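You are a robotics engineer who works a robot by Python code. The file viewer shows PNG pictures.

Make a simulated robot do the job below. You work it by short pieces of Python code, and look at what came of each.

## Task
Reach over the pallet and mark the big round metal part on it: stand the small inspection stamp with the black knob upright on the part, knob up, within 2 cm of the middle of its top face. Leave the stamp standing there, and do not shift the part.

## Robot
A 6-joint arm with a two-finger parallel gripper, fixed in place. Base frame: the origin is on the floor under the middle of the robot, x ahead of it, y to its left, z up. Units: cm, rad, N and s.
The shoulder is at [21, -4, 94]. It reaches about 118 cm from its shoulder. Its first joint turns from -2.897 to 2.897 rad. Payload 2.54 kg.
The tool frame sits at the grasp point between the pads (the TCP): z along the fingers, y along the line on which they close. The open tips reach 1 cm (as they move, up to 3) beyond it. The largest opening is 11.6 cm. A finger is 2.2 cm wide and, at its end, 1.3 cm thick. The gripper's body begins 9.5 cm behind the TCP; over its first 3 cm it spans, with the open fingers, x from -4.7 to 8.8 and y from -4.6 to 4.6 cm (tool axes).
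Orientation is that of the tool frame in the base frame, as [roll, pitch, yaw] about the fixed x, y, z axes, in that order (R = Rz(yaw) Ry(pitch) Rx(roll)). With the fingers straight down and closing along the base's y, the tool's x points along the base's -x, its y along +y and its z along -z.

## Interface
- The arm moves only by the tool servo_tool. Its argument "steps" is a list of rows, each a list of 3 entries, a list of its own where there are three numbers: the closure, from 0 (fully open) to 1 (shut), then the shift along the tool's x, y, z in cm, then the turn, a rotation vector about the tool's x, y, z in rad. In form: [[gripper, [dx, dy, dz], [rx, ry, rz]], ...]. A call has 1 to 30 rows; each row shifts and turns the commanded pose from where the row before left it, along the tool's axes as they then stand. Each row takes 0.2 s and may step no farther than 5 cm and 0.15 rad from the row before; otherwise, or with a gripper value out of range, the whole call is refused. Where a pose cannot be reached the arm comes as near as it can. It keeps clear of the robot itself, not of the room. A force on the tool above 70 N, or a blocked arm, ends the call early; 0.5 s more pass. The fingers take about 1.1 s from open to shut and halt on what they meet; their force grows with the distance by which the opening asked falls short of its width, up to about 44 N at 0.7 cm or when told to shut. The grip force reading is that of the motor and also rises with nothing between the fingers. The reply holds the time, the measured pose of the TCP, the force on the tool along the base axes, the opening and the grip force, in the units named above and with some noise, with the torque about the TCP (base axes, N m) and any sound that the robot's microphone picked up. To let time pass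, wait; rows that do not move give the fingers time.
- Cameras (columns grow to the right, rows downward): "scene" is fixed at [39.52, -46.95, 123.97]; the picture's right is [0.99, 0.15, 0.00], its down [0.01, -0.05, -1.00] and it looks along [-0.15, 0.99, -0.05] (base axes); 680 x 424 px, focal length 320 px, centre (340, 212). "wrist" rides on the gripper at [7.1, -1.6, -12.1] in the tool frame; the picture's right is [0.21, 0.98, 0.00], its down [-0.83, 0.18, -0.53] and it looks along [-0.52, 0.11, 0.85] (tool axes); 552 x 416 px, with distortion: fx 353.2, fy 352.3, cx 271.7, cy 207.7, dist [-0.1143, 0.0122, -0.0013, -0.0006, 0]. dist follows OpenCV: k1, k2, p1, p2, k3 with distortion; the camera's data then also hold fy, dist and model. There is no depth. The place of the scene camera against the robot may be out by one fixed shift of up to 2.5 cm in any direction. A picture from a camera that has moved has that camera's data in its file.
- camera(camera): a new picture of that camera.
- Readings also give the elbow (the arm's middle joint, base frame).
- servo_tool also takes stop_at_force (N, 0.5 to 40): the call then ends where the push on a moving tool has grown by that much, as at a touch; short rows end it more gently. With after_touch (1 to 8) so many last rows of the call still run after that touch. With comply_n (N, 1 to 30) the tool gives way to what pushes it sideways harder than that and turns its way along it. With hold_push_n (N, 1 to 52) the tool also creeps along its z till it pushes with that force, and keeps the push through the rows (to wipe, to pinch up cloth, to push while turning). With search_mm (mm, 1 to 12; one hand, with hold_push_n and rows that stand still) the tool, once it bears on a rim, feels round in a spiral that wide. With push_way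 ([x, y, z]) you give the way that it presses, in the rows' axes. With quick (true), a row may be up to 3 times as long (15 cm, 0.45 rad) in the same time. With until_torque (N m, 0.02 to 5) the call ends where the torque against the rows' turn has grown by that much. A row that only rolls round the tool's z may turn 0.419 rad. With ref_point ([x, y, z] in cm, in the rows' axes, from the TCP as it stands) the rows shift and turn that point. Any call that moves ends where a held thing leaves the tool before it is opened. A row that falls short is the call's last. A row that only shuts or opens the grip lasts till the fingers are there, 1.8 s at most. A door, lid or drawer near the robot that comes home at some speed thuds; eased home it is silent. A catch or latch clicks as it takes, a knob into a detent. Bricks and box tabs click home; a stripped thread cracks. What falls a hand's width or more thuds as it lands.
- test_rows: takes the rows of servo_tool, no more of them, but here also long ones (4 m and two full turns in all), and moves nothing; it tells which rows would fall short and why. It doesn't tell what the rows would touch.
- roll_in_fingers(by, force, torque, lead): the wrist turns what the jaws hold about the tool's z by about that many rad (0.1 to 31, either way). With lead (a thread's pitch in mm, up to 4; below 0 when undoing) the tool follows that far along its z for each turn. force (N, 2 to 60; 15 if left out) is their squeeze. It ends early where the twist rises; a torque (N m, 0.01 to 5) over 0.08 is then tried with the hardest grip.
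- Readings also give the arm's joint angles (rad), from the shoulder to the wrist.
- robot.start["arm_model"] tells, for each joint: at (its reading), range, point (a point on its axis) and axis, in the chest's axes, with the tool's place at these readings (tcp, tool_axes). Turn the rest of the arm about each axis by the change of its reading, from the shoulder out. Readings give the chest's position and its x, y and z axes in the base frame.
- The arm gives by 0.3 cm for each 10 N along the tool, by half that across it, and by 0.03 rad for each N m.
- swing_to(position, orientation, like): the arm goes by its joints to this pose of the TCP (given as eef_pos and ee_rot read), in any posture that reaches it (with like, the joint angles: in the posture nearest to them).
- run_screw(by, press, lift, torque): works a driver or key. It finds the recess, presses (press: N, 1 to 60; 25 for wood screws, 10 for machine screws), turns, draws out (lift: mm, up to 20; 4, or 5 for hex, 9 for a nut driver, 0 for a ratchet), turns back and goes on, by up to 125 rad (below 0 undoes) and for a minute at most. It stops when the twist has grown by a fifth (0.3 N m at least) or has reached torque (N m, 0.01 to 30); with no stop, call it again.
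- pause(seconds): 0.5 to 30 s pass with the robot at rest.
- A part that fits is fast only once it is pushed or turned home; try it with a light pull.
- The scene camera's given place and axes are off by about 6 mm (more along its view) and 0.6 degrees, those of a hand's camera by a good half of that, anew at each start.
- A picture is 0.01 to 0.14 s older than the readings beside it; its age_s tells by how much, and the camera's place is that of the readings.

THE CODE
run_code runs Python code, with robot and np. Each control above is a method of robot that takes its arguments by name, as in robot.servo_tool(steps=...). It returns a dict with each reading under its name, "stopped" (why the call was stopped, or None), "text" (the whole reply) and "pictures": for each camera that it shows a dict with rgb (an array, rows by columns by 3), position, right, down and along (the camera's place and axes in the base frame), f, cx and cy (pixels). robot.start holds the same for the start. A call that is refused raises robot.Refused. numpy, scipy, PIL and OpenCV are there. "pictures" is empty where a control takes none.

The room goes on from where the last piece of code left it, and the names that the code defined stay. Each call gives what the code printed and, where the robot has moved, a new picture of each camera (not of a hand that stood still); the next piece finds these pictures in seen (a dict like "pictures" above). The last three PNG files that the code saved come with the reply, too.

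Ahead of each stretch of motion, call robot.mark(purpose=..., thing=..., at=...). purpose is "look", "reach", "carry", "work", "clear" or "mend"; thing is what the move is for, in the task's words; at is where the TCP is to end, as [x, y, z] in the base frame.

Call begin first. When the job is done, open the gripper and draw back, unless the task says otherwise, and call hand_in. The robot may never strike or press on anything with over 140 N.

Request:
begin()

```text
The code runs in /workdir/runs/start0.
time_s: 0.0
eef_pos: [-15.81, 46.76, 98.52]
ee_rot: [3.14, 0.001, -3.14]
wrist_force: [-0.6, -0.2, -0.2]
ft_torque: [-0.02, 0.02, 0.03]
finger_gap: 11.58
finger_force: 0.0
joint angles: [-2.201, 0.349, 0.0, 1.899, 0.0, 1.569, 2.201]
elbow: [11.98, 8.18, 135.83]
chest position: [20.98, 0.16, 93.93]
chest axes: [[1.0, 0.0, -0.0002], [0.0, 1.0, -0.0011], [0.0002, 0.0011, 1.0]]
at 0 s; pictures: scene, wrist
```

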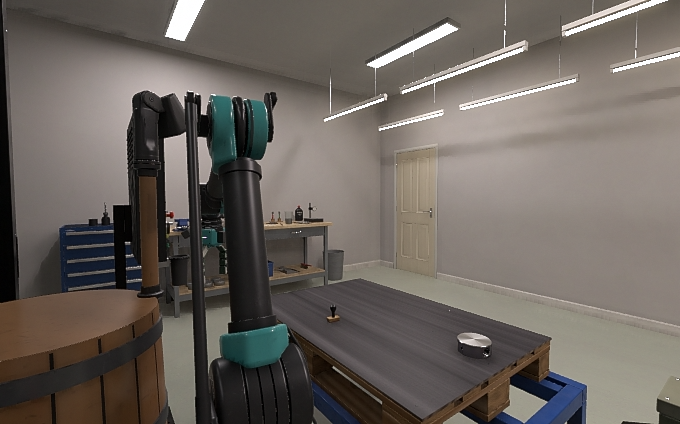

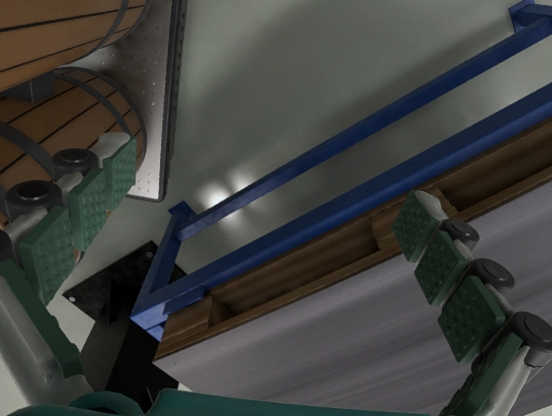

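```python
from PIL import Image
s=robot.start
for k,v in s.items():
    if k!='pictures': print(k,v)
for n,p in s['pictures'].items():
    print(n,{k:v for k,v in p.items() if k!='rgb'})
im=Image.fromarray(s['pictures']['scene']['rgb'])
im.crop((260,260,600,424)).resize((1360,656),Image.LANCZOS).save('a.png')
im.crop((310,290,360,335)).resize((800,720),Image.BICUBIC).save('b.png')
im.crop((445,320,505,370)).resize((840,700),Image.BICUBIC).save('c.png')
```

```text
stopped None
text time_s: 0.0
eef_pos: [-15.81, 46.76, 98.52]
ee_rot: [3.14, 0.001, -3.14]
wrist_force: [-0.6, -0.2, -0.2]
ft_torque: [-0.02, 0.02, 0.03]
finger_gap: 11.58
finger_force: 0.0
joint angles: [-2.201, 0.349, 0.0, 1.899, 0.0, 1.569, 2.201]
elbow: [11.98, 8.18, 135.83]
chest position: [20.98, 0.16, 93.93]
chest axes: [[1.0, 0.0, -0.0002], [0.0, 1.0, -0.0011], [0.0002, 0.0011, 1.0]]
time_s 0.0
eef_pos [-15.81, 46.76, 98.52]
ee_rot [3.14, 0.001, -3.14]
wrist_force [-0.6, -0.2, -0.2]
ft_torque [-0.02, 0.02, 0.03]
finger_gap 11.58
finger_force 0.0
joint angles [-2.201, 0.349, 0.0, 1.899, 0.0, 1.569, 2.201]
elbow [11.98, 8.18, 135.83]
chest position [20.98, 0.16, 93.93]
chest axes [[1.0, 0.0, -0.0002], [0.0, 1.0, -0.0011], [0.0002, 0.0011, 1.0]]
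arm_model {'at': [-2.20069, 0.34872, 0.0, 1.89874, -0.0007, 1.5694, 2.20121], 'range': [[-2.86234, 2.86234], [-0.90757, 1.46608], [0.0, 0.0], [0.48869, 2.9147], [-2.86234, 2.86234], [-2.00713, 2.00713], [-3.00197, 3.00197]], 'point': [[-0.01, -4.09, -15.93], [-0.02, -4.1, 0.07], [-2.71, -0.43, 12.62], [-8.98, 8.14, 41.92], [-31.0, 38.36, 29.23], [-36.89, 46.44, 29.24], [-36.89, 46.45, 22.74]], 'axis': [[0.0002, 0.0011, -1.0], [0.0, 0.0, 0.0], [0.0, 0.0, 0.0], [0.0, 0.0, 0.0], [-0.5891, 0.8081, 0.0008], [-0.8081, -0.5891, -0.0014], [-0.0001, 0.0026, -1.0]], 'slides': [False, False, False, False, False, False, False], 'tcp': [-36.89, 46.5, 4.74], 'tool_axes': [[-1.0, 0.0004, 0.0001], [0.0004, 1.0, 0.0026], [-0.0001, 0.0026, -1.0]]}
scene {'position': array([ 39.52, -46.95, 123.97]), 'right': array([0.9881, 0.154 , 0.    ]), 'down': array([ 0.0071, -0.0453, -0.9989]), 'along': array([-0.1539,  0.987 , -0.0459]), 'f': 319.6, 'cx': 340.0, 'cy': 212.0, 'age_s': 0.09}
wrist {'position': array([-22.84,  45.17, 110.52]), 'right': array([-0.2122,  0.9772,  0.0012]), 'down': array([0.8266, 0.1788, 0.5337]), 'along': array([ 0.5214,  0.1142, -0.8456]), 'f': 353.2, 'cx': 271.7, 'cy': 207.7, 'fy': 352.3, 'dist': array([-0.1143,  0.0122, -0.0013, -0.0006,  0.    ]), 'model': 'radial', 'age_s': 0.039}
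at 0 s; pictures: a.png, b.png, c.png
```

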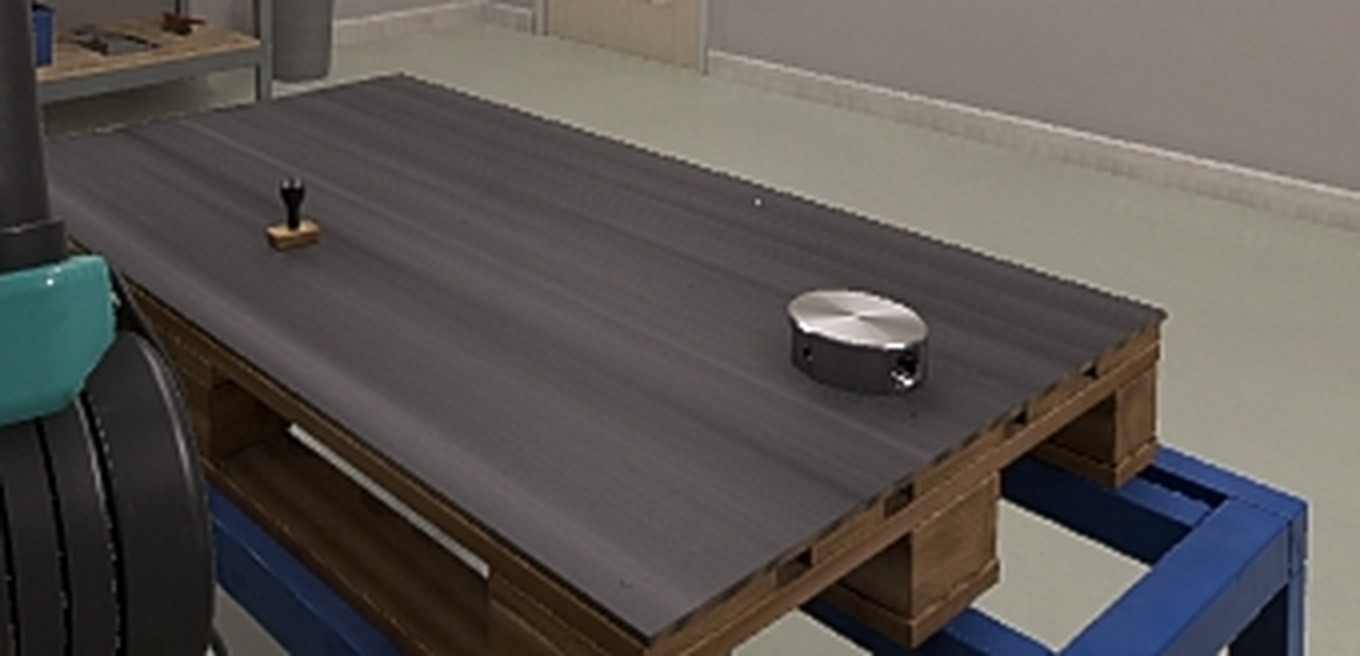

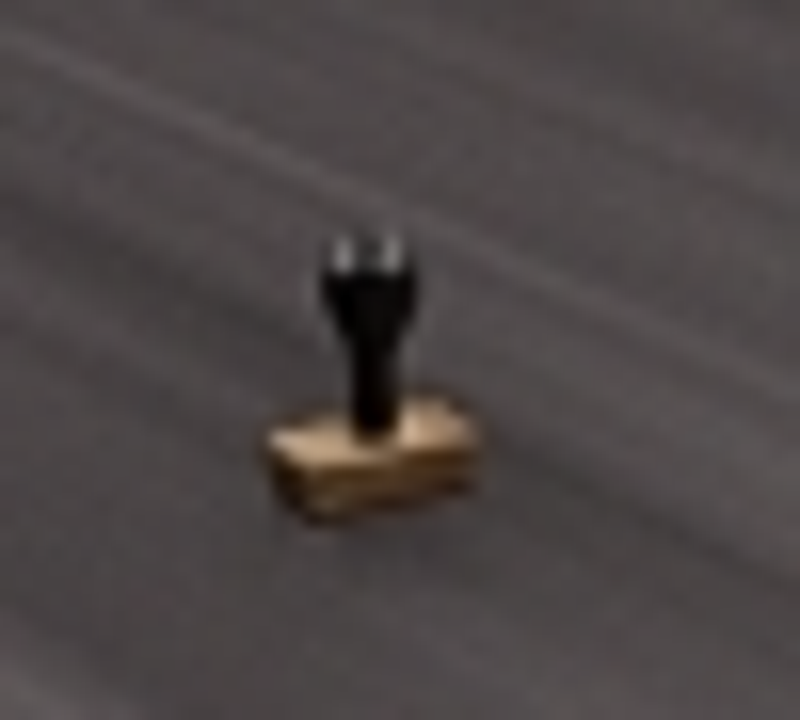

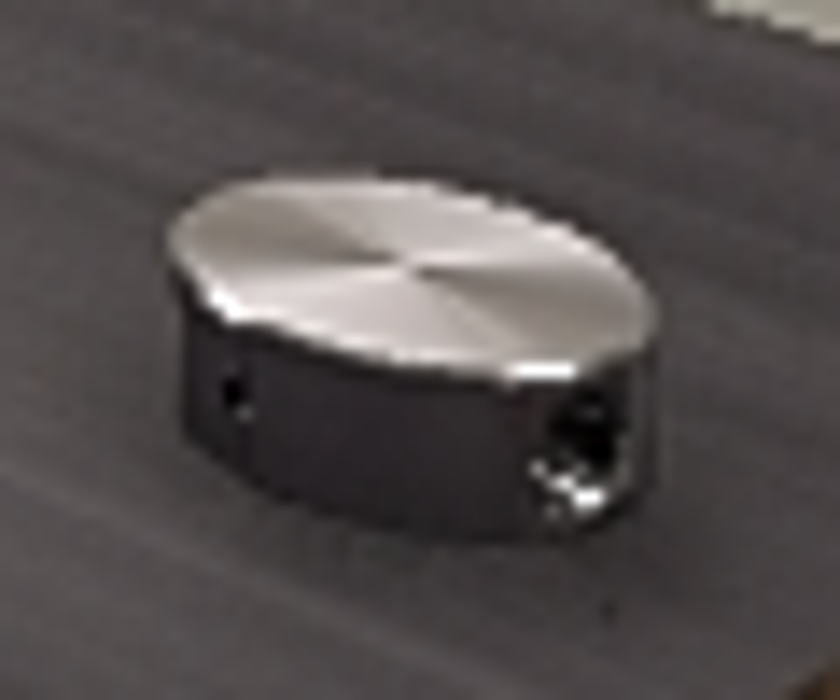

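```python
import cv2
from scipy.spatial.transform import Rotation as Rot
def ray(p,u,v):
    if 'dist' in p:
        K=np.array([[p['f'],0,p['cx']],[0,p['fy'],p['cy']],[0,0,1.]])
        x,y=cv2.undistortPointsIter(np.array([[[u,v]]],float),K,np.array(p['dist']),None,None,(3,100,1e-9))[0,0]
    else:
        x,y=(u-p['cx'])/p['f'],(v-p['cy'])/p['f']
    d=x*np.array(p['right'])+y*np.array(p['down'])+np.array(p['along'])
    return np.array(p['position'],float),d/np.linalg.norm(d)
def onz(p,u,v,z):
    o,d=ray(p,u,v); return o+d*(z-o[2])/d[2]
def proj(p,X):
    X=np.atleast_2d(X).astype(float)-p['position']
    c=np.stack([X@p['right'],X@p['down'],X@p['along']],1)
    K=np.array([[p['f'],0,p['cx']],[0,p.get('fy',p['f']),p['cy']],[0,0,1.]])
    return cv2.projectPoints(c,np.zeros(3),np.zeros(3),K,np.array(p.get('dist',np.zeros(5)),float))[0][:,0]
def tri(rs):
    A=np.zeros((3,3));b=np.zeros(3)
    for o,d in rs:
        M=np.eye(3)-np.outer(d,d);A+=M;b+=M@o
    X=np.linalg.solve(A,b)
    return X,[np.linalg.norm(np.cross(X-o,d)) for o,d in rs]
S0=s['pictures']['scene'];W0=s['pictures']['wrist']
print(tri([ray(S0,422.5,419.3),ray(W0,154,362)]))
for z in (68,70,72,74):
    print(z,[onz(S0,*uv,z).round(1) for uv in [(422.5,419.3),(551,338.5),(360,278),(333.5,320.5)]], onz(S0,474,338.6,z+5), onz(W0,551,181,z), onz(S0,290,328,z))
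Image.fromarray(W0['rgb']).resize((1104,832),Image.LANCZOS).save('a.png')
im.crop((0,60,340,424)).resize((1020,1092),Image.LANCZOS).save('b.png')
```

```text
(array([48.07811729, 34.91506473, 66.74797462]), [np.float64(0.2627640230295749), np.float64(0.26276402302955987)])
68 [array([48.1, 33.5, 68. ]), array([103.1,  88.9,  68. ]), array([ 19.4, 172.2,  68. ]), array([14.6, 93.8, 68. ])] [69.89960562 72.35632394 73.        ] [-9.81975549 90.15205054 68.        ] [-2.39803656 82.74299153 68.        ]
70 [array([47.7, 30.6, 70. ]), array([100.8,  84. ,  70. ]), array([ 20.1, 164.3,  70. ]), array([15.5, 88.8, 70. ])] [68.70754733 67.67489078 75.        ] [-10.43218468  88.03624384  70.        ] [-0.90016139 78.10861627 70.        ]
72 [array([47.4, 27.8, 72. ]), array([98.6, 79.2, 72. ]), array([ 20.8, 156.5,  72. ]), array([16.4, 83.8, 72. ])] [67.51548903 62.99345763 77.        ] [-11.04461387  85.92043713  72.        ] [ 0.59771378 73.47424102 72.        ]
74 [array([47.1, 24.9, 74. ]), array([96.3, 74.3, 74. ]), array([ 21.6, 148.7,  74. ]), array([17.3, 78.7, 74. ])] [66.32343074 58.31202447 79.        ] [-11.65704305  83.80463043  74.        ] [ 2.09558895 68.83986576 74.        ]
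at 0 s; pictures: a.png, b.png
```

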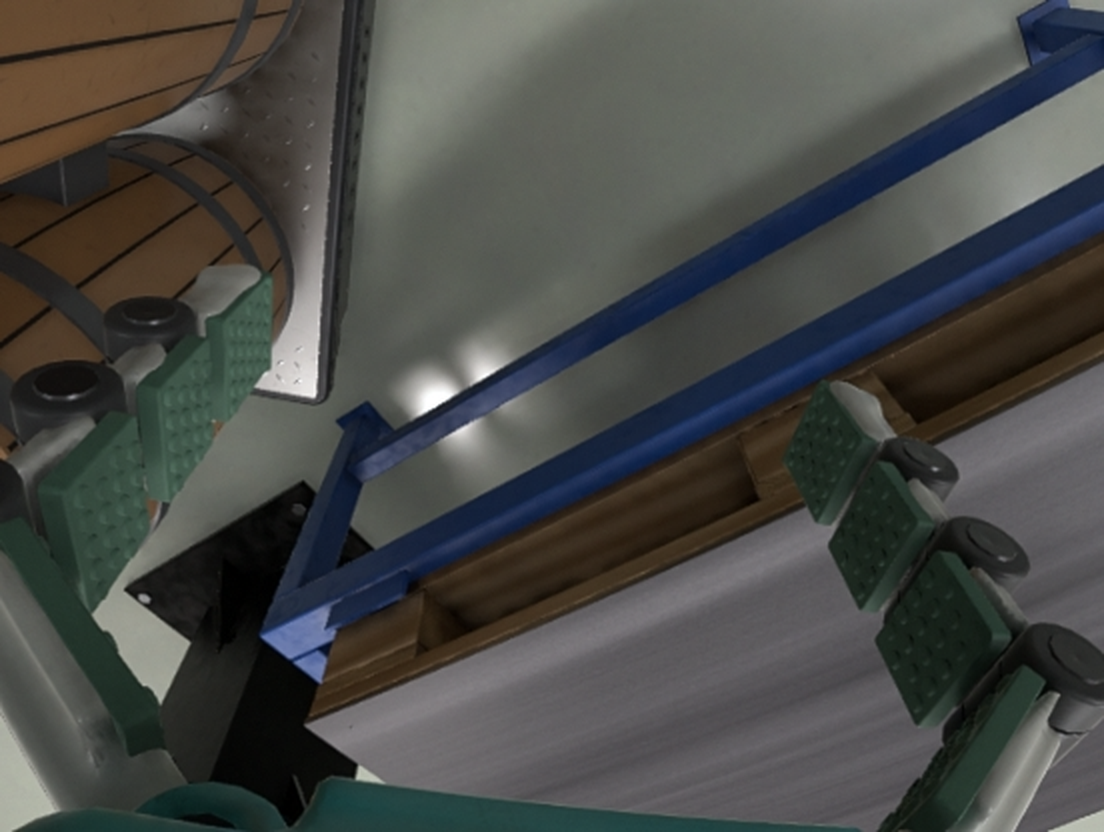

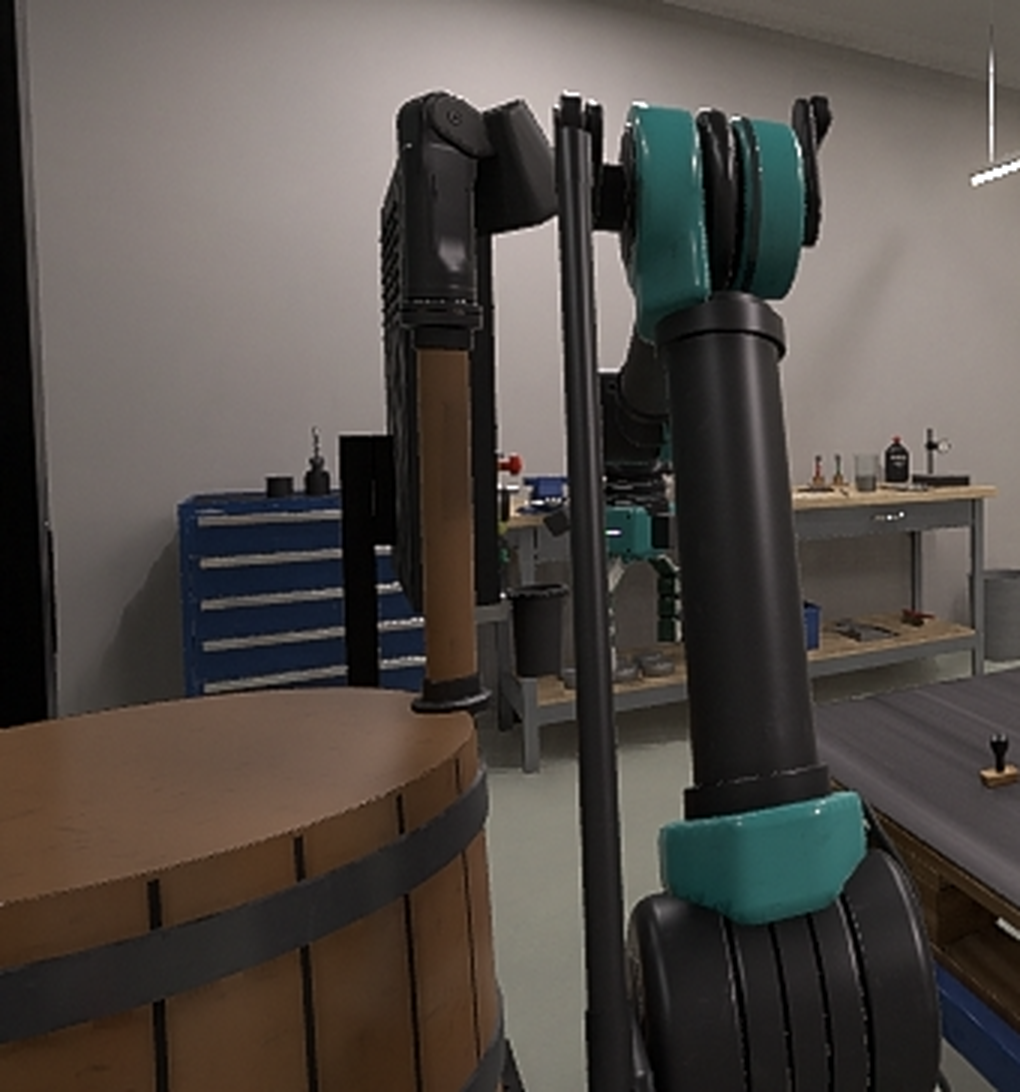

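```python
def Rof(r): return Rot.from_euler('xyz',r['ee_rot']).as_matrix()
def Rtool(az,tilt):
    a,t=np.radians(az),np.radians(tilt)
    h=np.array([np.cos(a),np.sin(a),0]);up=np.array([0,0,1.])
    z=h*np.sin(t)-up*np.cos(t);x=h*np.cos(t)+up*np.sin(t)
    return np.stack([x,np.cross(z,x),z],1)
def rows_from(poses,p0,R0,g):
    rows=[];p,R=np.array(p0,float),R0
    for i,(q,Q) in enumerate(poses):
        gi=g[i] if hasattr(g,'__len__') else g
        rows.append([float(gi),(R.T@(q-p)).tolist(),Rot.from_matrix(R.T@Q).as_rotvec().tolist()])
        p,R=q,Q
    return rows
def ease(n):
    t=np.arange(1,n+1)/n
    return 0.5-0.5*np.cos(np.pi*t)
def line(p0,R0,p1,R1,n):
    p0=np.array(p0,float);p1=np.array(p1,float)
    w=Rot.from_matrix(R0.T@R1).as_rotvec()
    return [(p0+(p1-p0)*u,R0@Rot.from_rotvec(w*u).as_matrix()) for u in ease(n)]
ZP=66.7
for uv in [(327,317.5),(329.5,319.2),(340.3,317.3),(337,315)]: print(onz(S0,*uv,ZP+1.8))
print(onz(S0,333.3,317.2,ZP+1.8))
knob=np.array([14,96.5,73.])
Rg=Rtool(110,45)
pre=knob-Rg[:,2]*19
p0,R0=np.array(s['eef_pos']),Rof(s)
print(pre)
print(robot.test_rows(steps=rows_from([(pre,Rg),(knob,Rg),(knob+[0,0,12],Rg),(np.array([70.7,75.4,85]),Rtool(85,45)),(np.array([70.7,75.4,78]),Rtool(85,45))],p0,R0,0))['text'])
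rows=rows_from(line(p0,R0,pre,Rg,22),p0,R0,0)
print(max(np.linalg.norm(r[1]) for r in rows),max(np.linalg.norm(r[2]) for r in rows))
print(robot.test_rows(steps=rows)['text'])
```

```text
[11.20472168 95.66626706 68.5       ]
[12.73059182 93.81744919 68.5       ]
[17.23904107 96.85611735 68.5       ]
[15.25728191 99.47596589 68.5       ]
[14.01631251 96.47883878 68.5       ]
[18.59505049 83.87520254 86.43502884]
every row is in reach
3.7024377118419314 0.101472565783916
every row is in reach
at 0 s; pictures: scene, wrist
```

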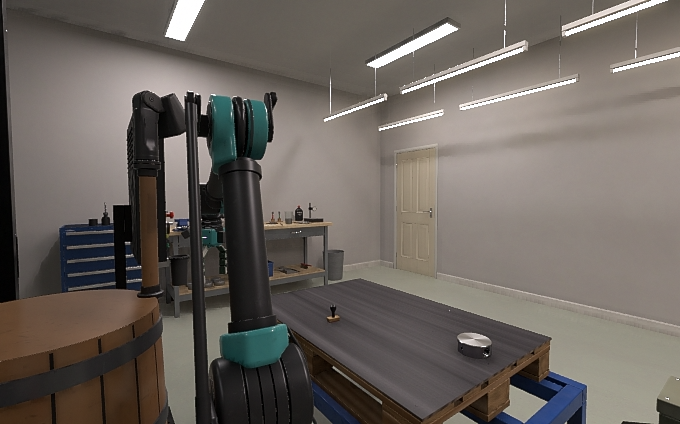

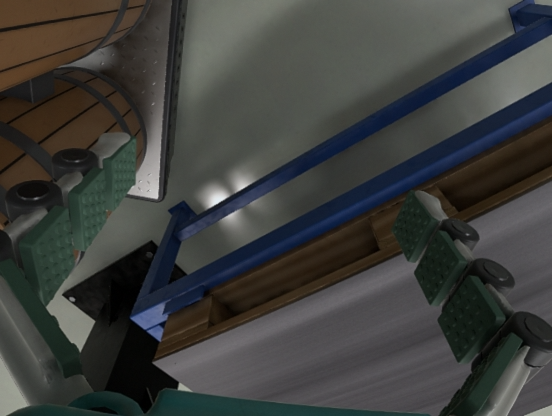

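```python
def shot(name,n=6):
    ps=[robot.camera(camera=name)['pictures'][name] for _ in range(n)]
    p=dict(ps[-1]);p['rgb']=np.mean([q['rgb'].astype(float) for q in ps],0).round().astype(np.uint8)
    for k in ('position','right','down','along'): p[k]=np.mean([q[k] for q in ps],0)
    return p
Sref=shot('scene')
Rg=Rtool(115,45)
pre=knob-Rg[:,2]*15
rows=rows_from(line(p0,R0,pre,Rg,20),p0,R0,0)
robot.mark(purpose='reach',thing='inspection stamp',at=pre.tolist())
r=robot.servo_tool(steps=rows)
print(pre,r['text'])
```

```text
[18.48254358 86.88715427 83.60660172] time_s: 5.2
eef_pos: [18.44, 86.58, 83.8]
ee_rot: [3.141, -0.783, 2.002]
wrist_force: [-1.0, -0.6, 1.3]
ft_torque: [0.01, -0.02, 0.0]
finger_gap: 11.58
finger_force: 0.0
joint angles: [-1.508, 0.824, 0.0, 2.187, 0.442, 0.899, 2.491]
elbow: [22.91, 28.47, 124.59]
joints allow a turn about the tool's z of: [0.524, -5.411]
chest position: [21.05, 0.17, 94.02]
chest axes: [[1.0, 0.0, -0.0005], [0.0, 1.0, -0.0021], [0.0005, 0.0021, 1.0]]
at 5 s; pictures: scene, wrist
```

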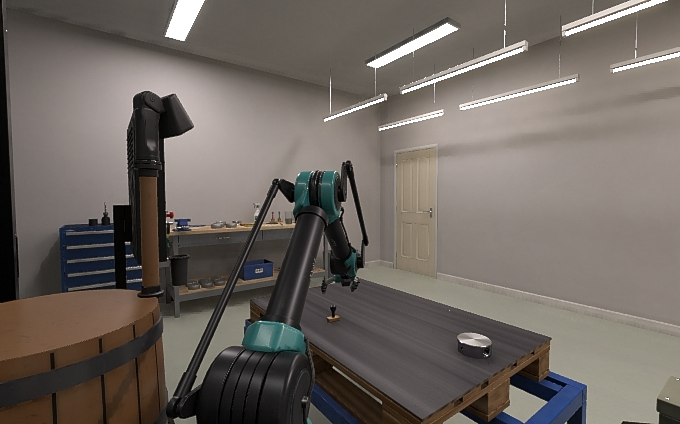

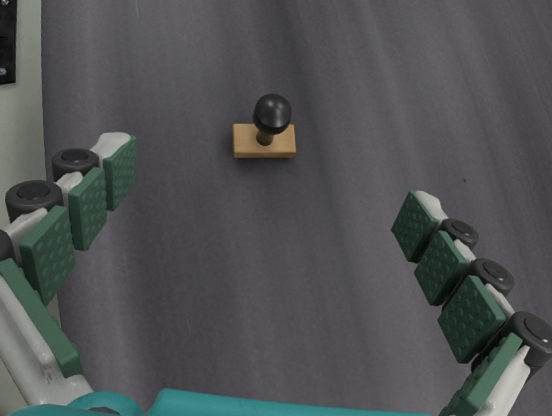

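```python
W1=shot('wrist');S1=shot('scene')
def crop(p,box,k,name,pts=None):
    a=Image.fromarray(p['rgb']).crop(box);a=np.array(a.resize((a.width*k,a.height*k),Image.BICUBIC))
    if pts is not None:
        for u,v in pts: cv2.circle(a,(int(round((u+.5-box[0])*k-.5)),int(round((v+.5-box[1])*k-.5))),2,(255,0,0),-1)
    Image.fromarray(a).save(name)
crop(W1,(220,80,310,170),10,'a.png')
Rm=Rof(r);pm=np.array(r['eef_pos'])
crop(S1,(305,255,375,330),12,'b.png',proj(S1,[pm,pm+Rm@[0,5.8,1],pm+Rm@[0,-5.8,1]]))
crop(W1,(0,0,552,416),2,'c.png',proj(W1,[pm]+[pm+Rm@[x,y,z] for x in(-1.1,1.1) for y in (-5.8,5.8) for z in (1,0,-1,-2)]))
print({k:v for k,v in W1.items() if k!='rgb'})
print(tri([ray(W1,272,113),ray(S1,332.7,307.3)]))
print(tri([ray(W1,264,138),ray(S1,333,317)]))
```

```text
{'position': array([18.65, 82.79, 97.38]), 'right': array([0.8234, 0.5471, 0.1506]), 'down': array([ 0.5674, -0.7972, -0.2061]), 'along': array([ 0.0073,  0.2551, -0.9669]), 'f': 353.2, 'cx': 271.7, 'cy': 207.7, 'fy': 352.3, 'dist': array([-0.1143,  0.0122, -0.0013, -0.0006,  0.    ]), 'model': 'radial', 'age_s': 0.044}
(array([14.43042548, 95.03045328, 73.64047636]), [np.float64(0.42604459209982004), np.float64(0.42604459209982143)])
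(array([14.53304828, 94.92540081, 69.18295449]), [np.float64(0.375020814725388), np.float64(0.375020814725382)])
at 5 s; pictures: a.png, b.png, c.png
```

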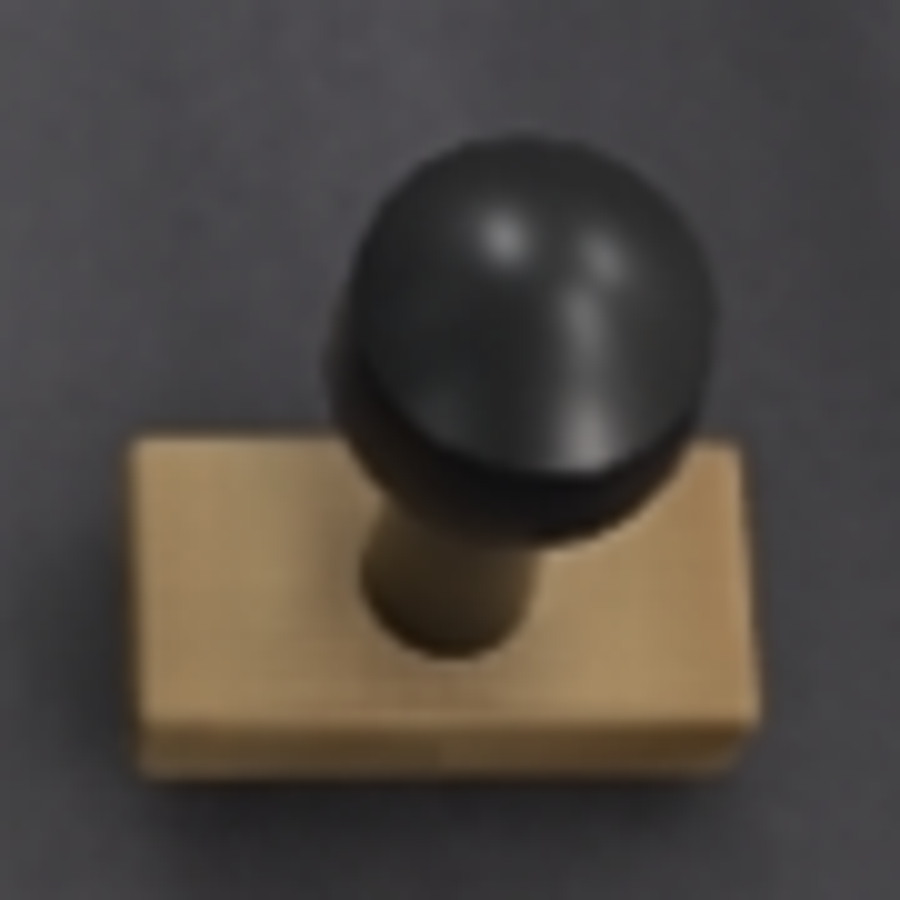

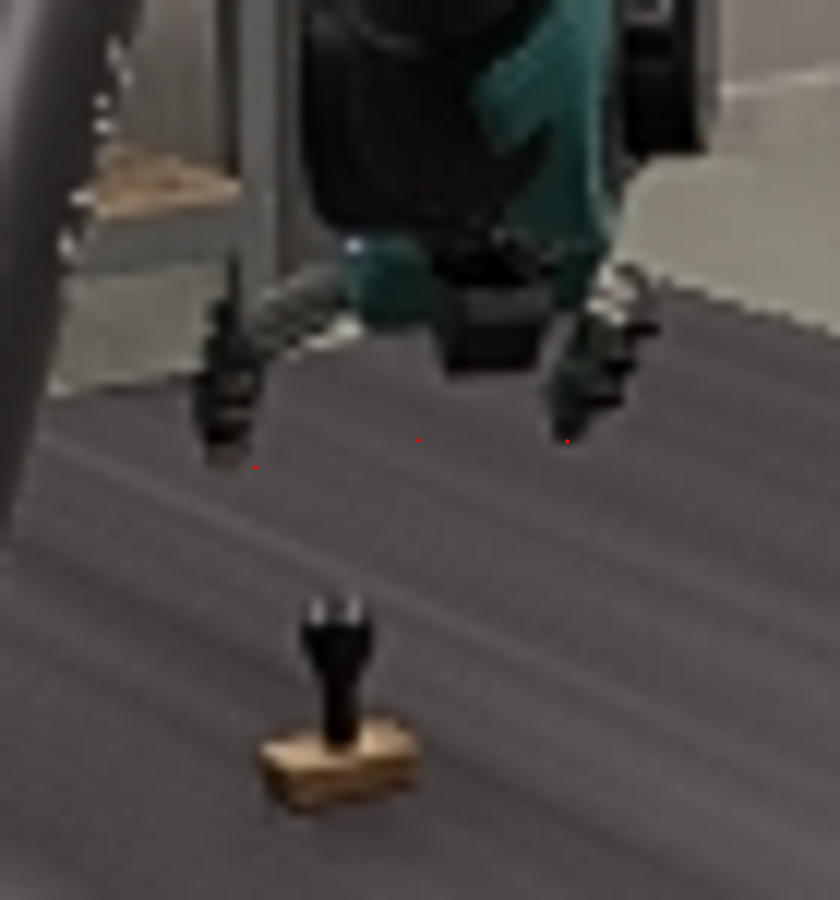

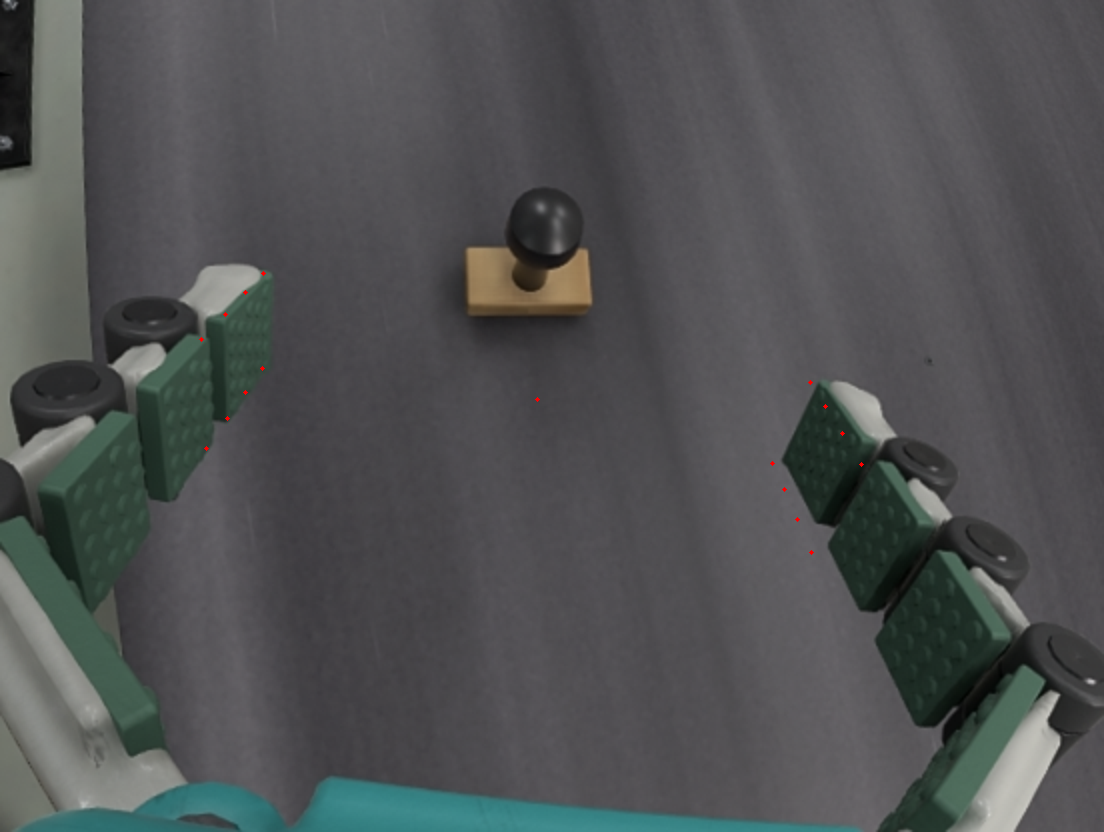

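```python
print(tri([ray(W1,272-4,113.5),ray(S1,332.7+1.7,307.3+.4)]))
print(tri([ray(W1,264.2-4,137.5),ray(S1,333+1.7,316.8+.4)]))
knob=np.array([13.9,94.9,73.5])
pre2=knob-Rg[:,2]*7
n=8
rows=rows_from(line(pm,Rm,pre2,Rg,n),pm,Rm,np.linspace(0.1,0.48,n))
robot.mark(purpose='reach',thing='inspection stamp',at=pre2.tolist())
r=robot.servo_tool(steps=rows)
print(pre2,r['text'])
```

```text
(array([14.71868663, 94.90663978, 73.55742487]), [np.float64(0.0911950044693132), np.float64(0.09119500446931167)])
(array([14.78751025, 94.82839951, 69.18121038]), [np.float64(0.17088351928869405), np.float64(0.17088351928868586)])
[15.99185367 90.41400533 78.44974747] time_s: 7.1
eef_pos: [16.08, 90.47, 78.27]
ee_rot: [-3.135, -0.785, 2.007]
wrist_force: [0.0, 0.4, 0.1]
ft_torque: [0.02, 0.04, -0.01]
finger_gap: 6.04
finger_force: 0.1
joint angles: [-1.539, 0.972, 0.0, 2.199, 0.429, 0.888, 2.519]
elbow: [22.01, 32.77, 119.34]
joints allow a turn about the tool's z of: [0.349, -5.411]
chest position: [21.05, 0.19, 94.02]
chest axes: [[1.0, 0.0, -0.0005], [0.0, 1.0, -0.0023], [0.0005, 0.0023, 1.0]]
at 7 s; pictures: scene, wrist
```

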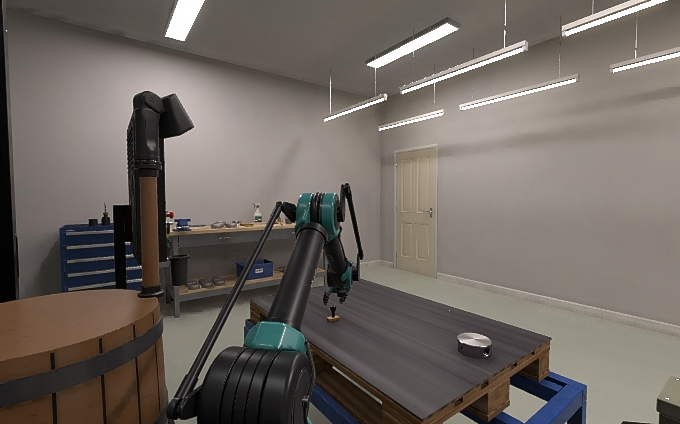

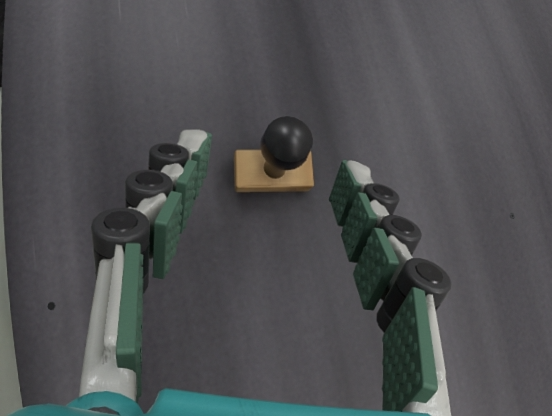

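```python
W2=shot('wrist');S2=shot('scene')
Rm=Rof(r);pm=np.array(r['eef_pos'])
crop(W2,(225,105,325,205),9,'a.png')
crop(S2,(310,275,365,330),16,'b.png',proj(S2,[pm,pm+Rm@[-1.1,3,2.7],pm+Rm@[-1.1,-3,2.7]]))
crop(W2,(100,80,460,330),4,'c.png',proj(W2,[pm]+[pm+Rm@[x,y,z] for x in(-1.1,1.1) for y in (-3.02,3.02) for z in (3,2,1,0,-1,-2)])+[4.5,0])
print(tri([ray(W1,272-4.5,113.5),ray(W2,286.5-4.5,143)]))
print(tri([ray(W2,286.5-4.5,143),ray(S1,332.7+1.7,307.3+.4)]))
```

```text
(array([14.53270733, 95.19272547, 73.03000139]), [np.float64(0.052430948374903766), np.float64(0.0524309483749088)])
(array([14.69163986, 95.04523281, 73.49903043]), [np.float64(0.09358268539358061), np.float64(0.09358268539357822)])
at 7 s; pictures: a.png, b.png, c.png
```

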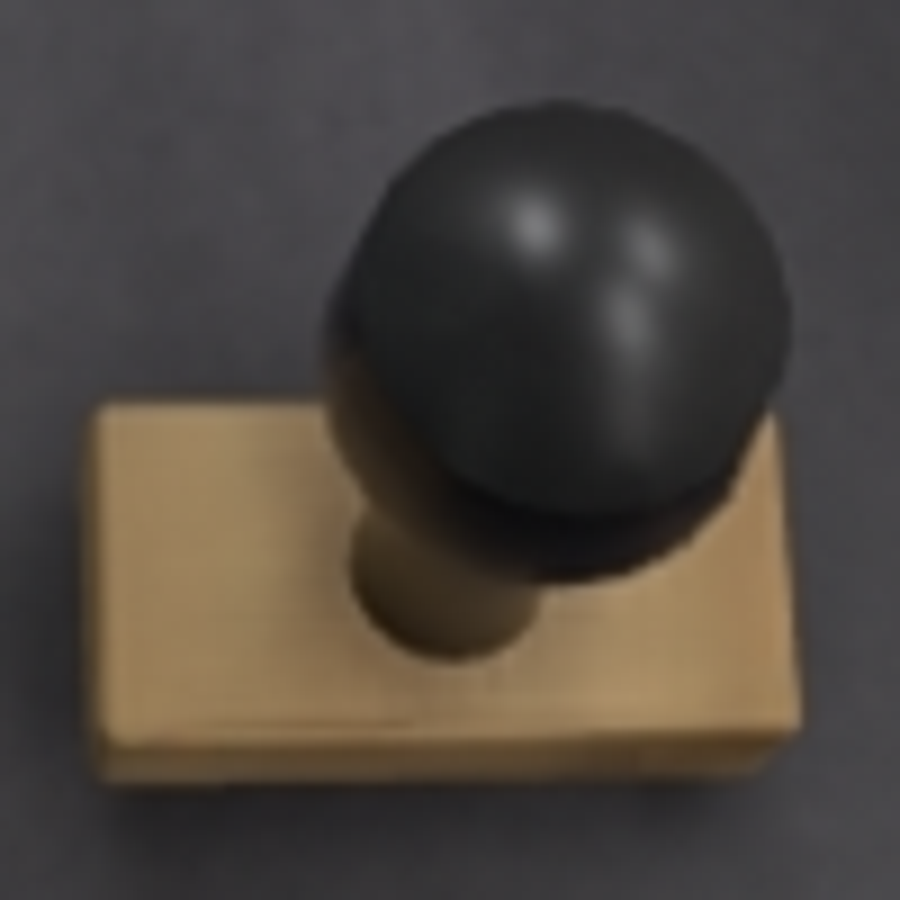

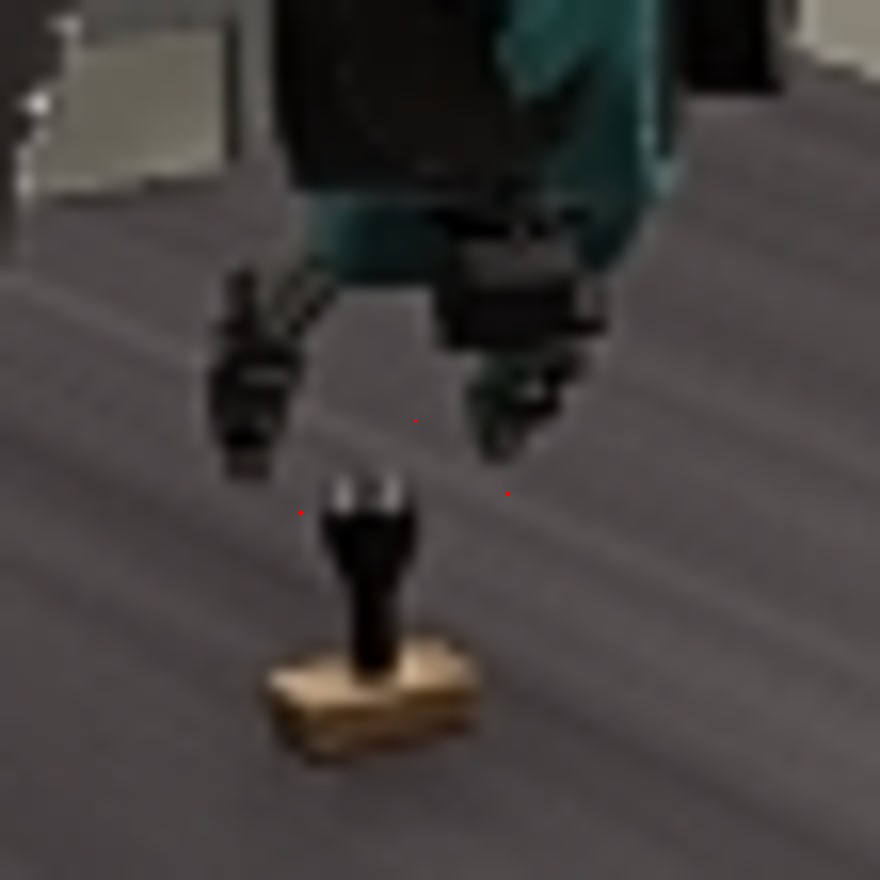

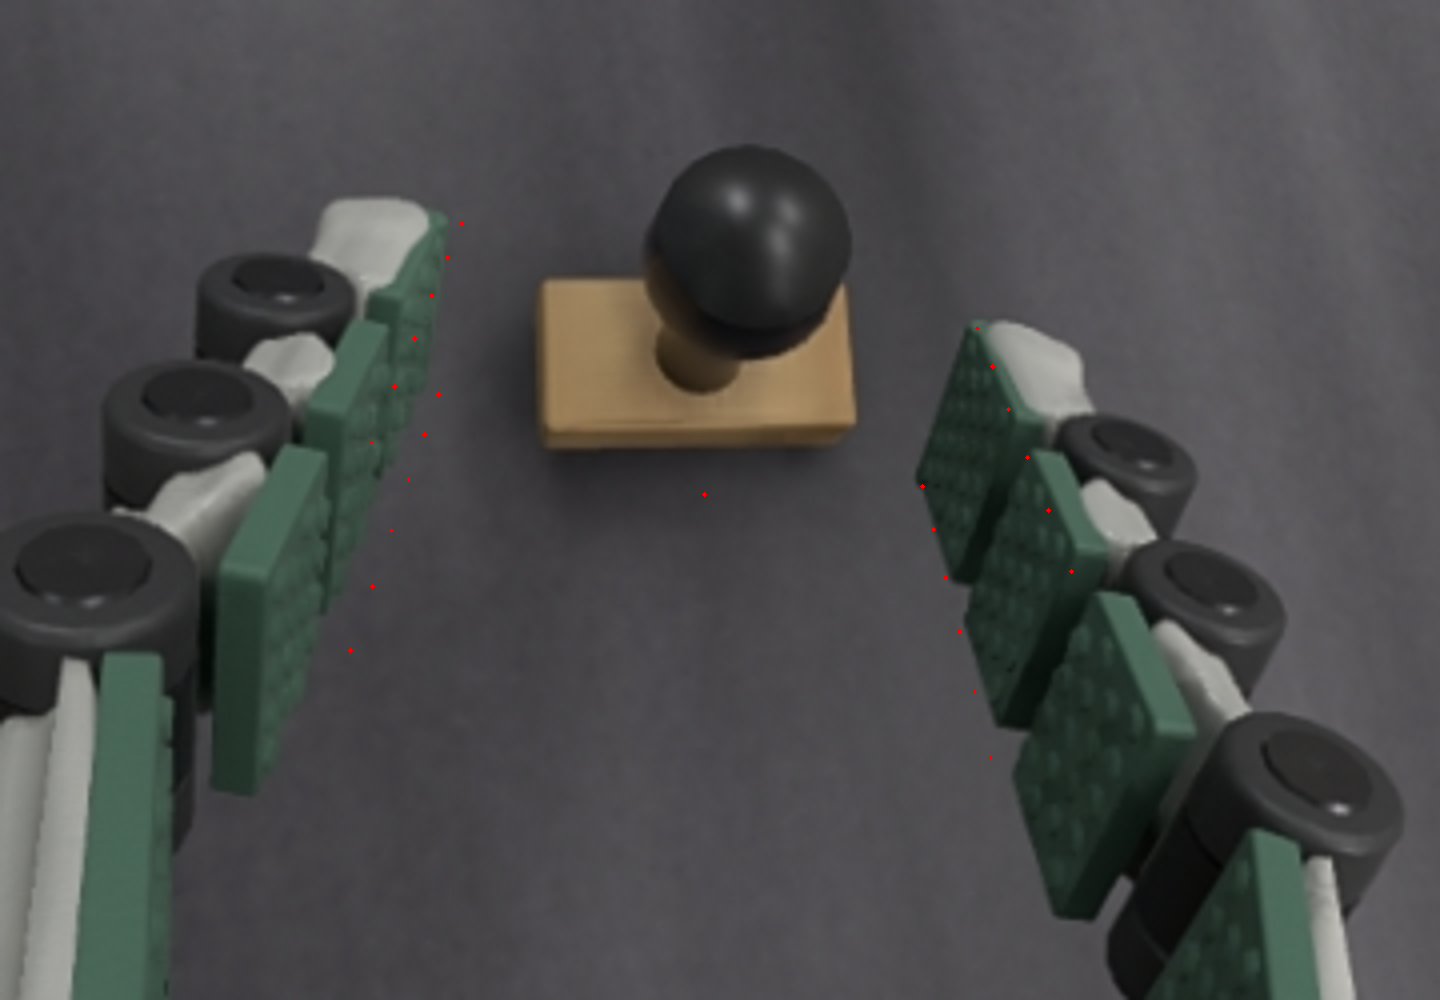

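```python
off=np.array([3,-1.5])
c1=np.array([(132,437),(742,444),(760,720),(136,722)])/10+[219.5,79.5]
c2=np.array([(92,404),(775,410),(802,727),(97,742)])/9+[224.5,104.5]
P=[tri([ray(W1,*(a-off)),ray(W2,*(b-off))]) for a,b in zip(c1,c2)]
for q in P: print(q)
for z in (67.5,68,68.5,69):
    A=np.array([onz(W1,*(a-off),z) for a in c1]);B=np.array([onz(W2,*(a-off),z) for a in c2])
    f=lambda A:np.linalg.norm(A-np.roll(A,-1,0),axis=1).round(2)
    print(z,A.mean(0).round(2),f(A),B.mean(0).round(2),f(B))
k1=np.array([523,340])/10+[219.5,79.5];k2=np.array([560,343])/9+[224.5,104.5]
for z in (72,72.5,73,73.5): print(onz(W1,*(k1-off),z),onz(W2,*(k2-off),z))
offS=np.array([-1.8,-2.0])
for uv in [(332.7,304.2),(332.7,307.5),(333,311.5),(333,317),(329.3,322.4)]:
    o,d=ray(S2,*(np.array(uv)-offS));print(o+d*(95.3-o[1])/d[1])
```

```text
(array([11.32176214, 95.14262009, 66.89860127]), [np.float64(0.03443637563847751), np.float64(0.034436375638473106)])
(array([16.0040384 , 98.26041658, 67.62569026]), [np.float64(0.04062307706090362), np.float64(0.040623077060893305)])
(array([17.64319418, 96.00355084, 67.7812851 ]), [np.float64(0.06100004984028738), np.float64(0.06100004984033504)])
(array([13.14328252, 92.5871998 , 67.74684307]), [np.float64(0.04144535469552281), np.float64(0.0414453546955104)])
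67.5 [14.52 95.47 67.5 ] [5.67 2.75 5.69 2.76] [14.58 95.54 67.5 ] [5.68 2.76 5.74 2.84]
68 [14.59 95.26 68.  ] [5.58 2.7  5.59 2.72] [14.61 95.36 68.  ] [5.57 2.7  5.62 2.78]
68.5 [14.66 95.04 68.5 ] [5.48 2.66 5.5  2.67] [14.65 95.18 68.5 ] [5.45 2.64 5.5  2.72]
69 [14.73 94.83 69.  ] [5.39 2.61 5.4  2.62] [14.68 95.   69.  ] [5.33 2.59 5.38 2.66]
[14.48777102 95.620644   72.        ] [14.59515741 95.71106035 72.        ]
[14.56976922 95.36787324 72.5       ] [14.635098   95.48522718 72.5       ]
[14.65176743 95.11510247 73.        ] [14.67503859 95.25939401 73.        ]
[14.73376564 94.86233171 73.5       ] [14.71497918 95.03356083 73.5       ]
[14.78931674 95.3        74.11365521]
[14.788143   95.3        72.57790361]
[14.92640702 95.3        70.72233638]
[14.92455861 95.3        68.15684906]
[13.19423981 95.3        65.52641083]
at 7 s; pictures: none, as the robot has not moved
```

```python
knob=np.array([14.66,95.4,72.7])
gp=knob-Rg[:,2]*1.85
n=7
rows=rows_from(line(pm,Rm,gp,Rg,n),pm,Rm,0.48)
robot.mark(purpose='reach',thing='inspection stamp',at=gp.tolist())
r=robot.servo_tool(steps=rows)
print(gp,r['text'])
W3=shot('wrist');S3=shot('scene')
Rm=Rof(r);pm=np.array(r['eef_pos'])
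crop(W3,(100,80,460,330),4,'a.png',proj(W3,[knob,pm+Rm@[0,0,2]]+[pm+Rm@[x,y,z] for x in(-1.1,1.1) for y in (-3.1,3.1) for z in (3,2,1)])+off)
crop(S3,(310,275,365,330),16,'b.png')
```

```text
[15.21284704 94.21441569 74.00814755] time_s: 8.9
eef_pos: [15.34, 94.38, 74.05]
ee_rot: [3.139, -0.788, 2.007]
wrist_force: [0.6, 0.5, -1.1]
ft_torque: [0.01, 0.01, 0.0]
finger_gap: 6.04
finger_force: 0.0
joint angles: [-1.552, 1.107, 0.0, 2.169, 0.414, 0.878, 2.536]
elbow: [21.56, 35.76, 114.11]
joints allow a turn about the tool's z of: [0.349, -5.411]
chest position: [21.05, 0.2, 94.02]
chest axes: [[1.0, 0.0, -0.0005], [0.0, 1.0, -0.0025], [0.0005, 0.0025, 1.0]]
at 9 s; pictures: scene, wrist, a.png, b.png
```

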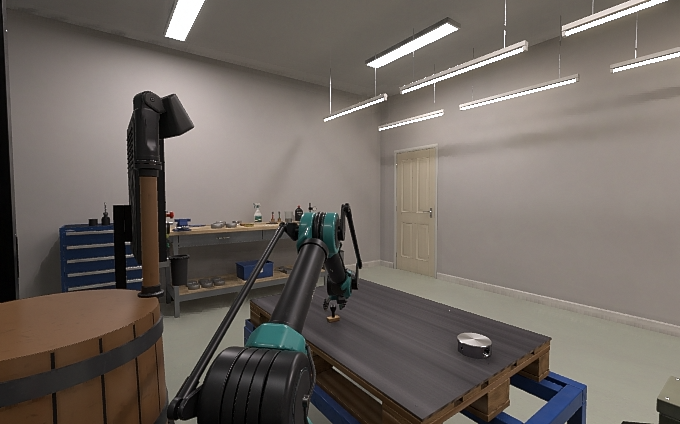

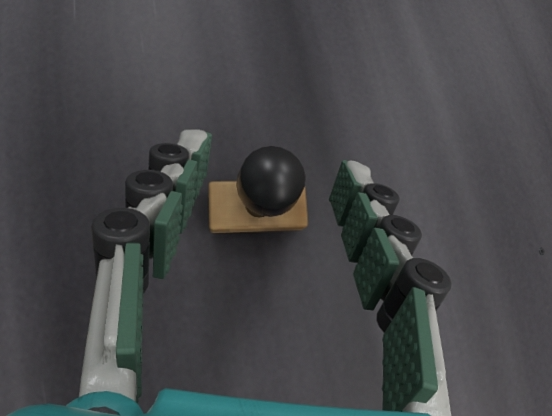

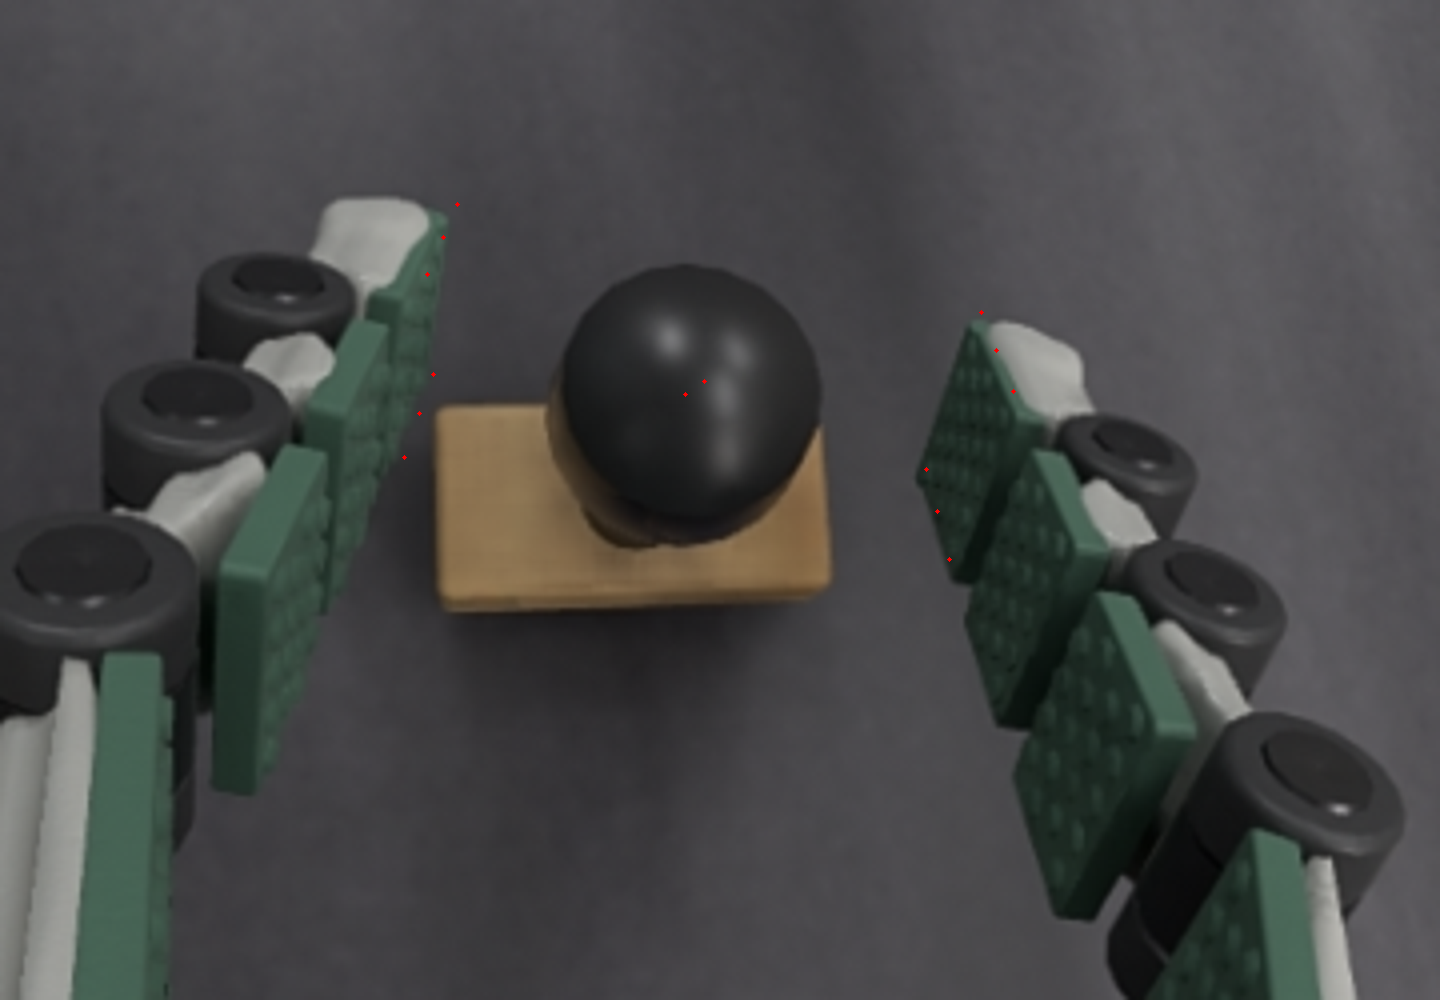

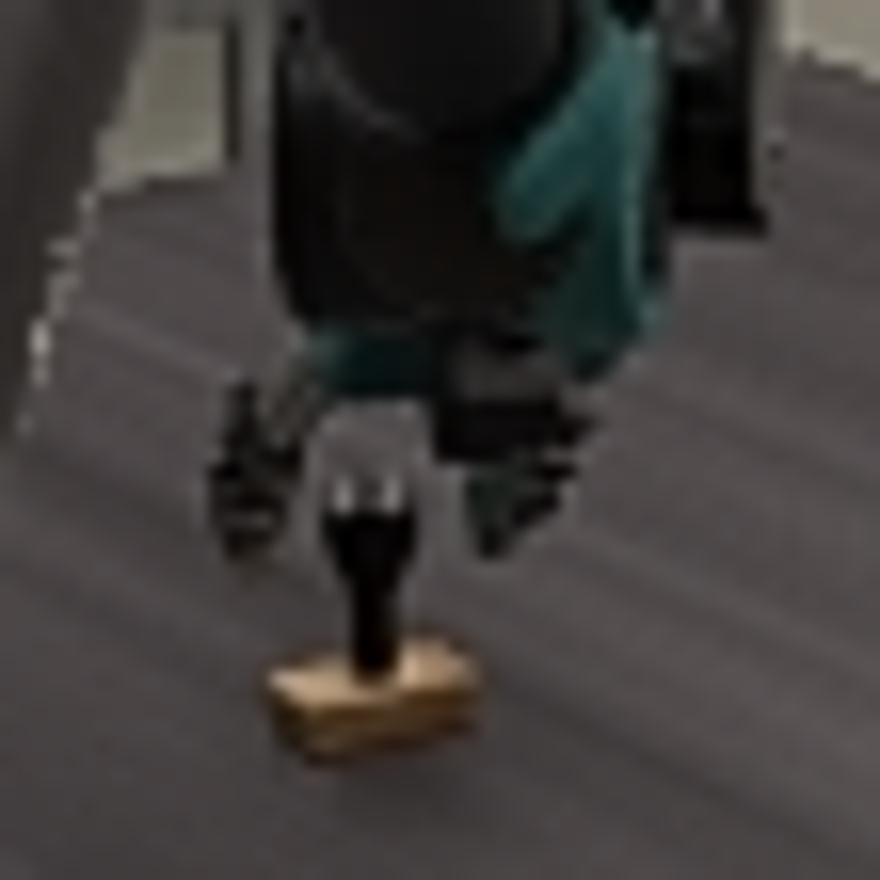

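```python
robot.mark(purpose='reach',thing='inspection stamp',at=gp.tolist())
G=0.8
r=robot.servo_tool(steps=[[G,[0,0,0],[0,0,0]],[G,[0,0,0],[0,0,0]]])
print(r['text'])
W4=shot('wrist');S4=shot('scene')
Rm=Rof(r);pm=np.array(r['eef_pos'])
crop(W4,(100,80,460,330),4,'a.png')
crop(S4,(310,275,365,330),16,'b.png')
```

```text
time_s: 10.5
eef_pos: [15.28, 94.28, 74.18]
ee_rot: [-3.141, -0.786, 2.006]
wrist_force: [-0.4, -0.3, 0.2]
mean force: [0.06, -0.03, -0.04]
ft_torque: [0.04, -0.01, -0.01]
finger_gap: 2.9
finger_force: 25.8
joint angles: [-1.552, 1.105, 0.0, 2.169, 0.414, 0.88, 2.536]
elbow: [21.68, 35.83, 113.99]
joints allow a turn about the tool's z of: [0.349, -5.411]
chest position: [21.05, 0.2, 94.02]
chest axes: [[1.0, 0.0, -0.0004], [0.0, 1.0, -0.0025], [0.0004, 0.0025, 1.0]]
at 11 s; pictures: scene, wrist, a.png, b.png
```

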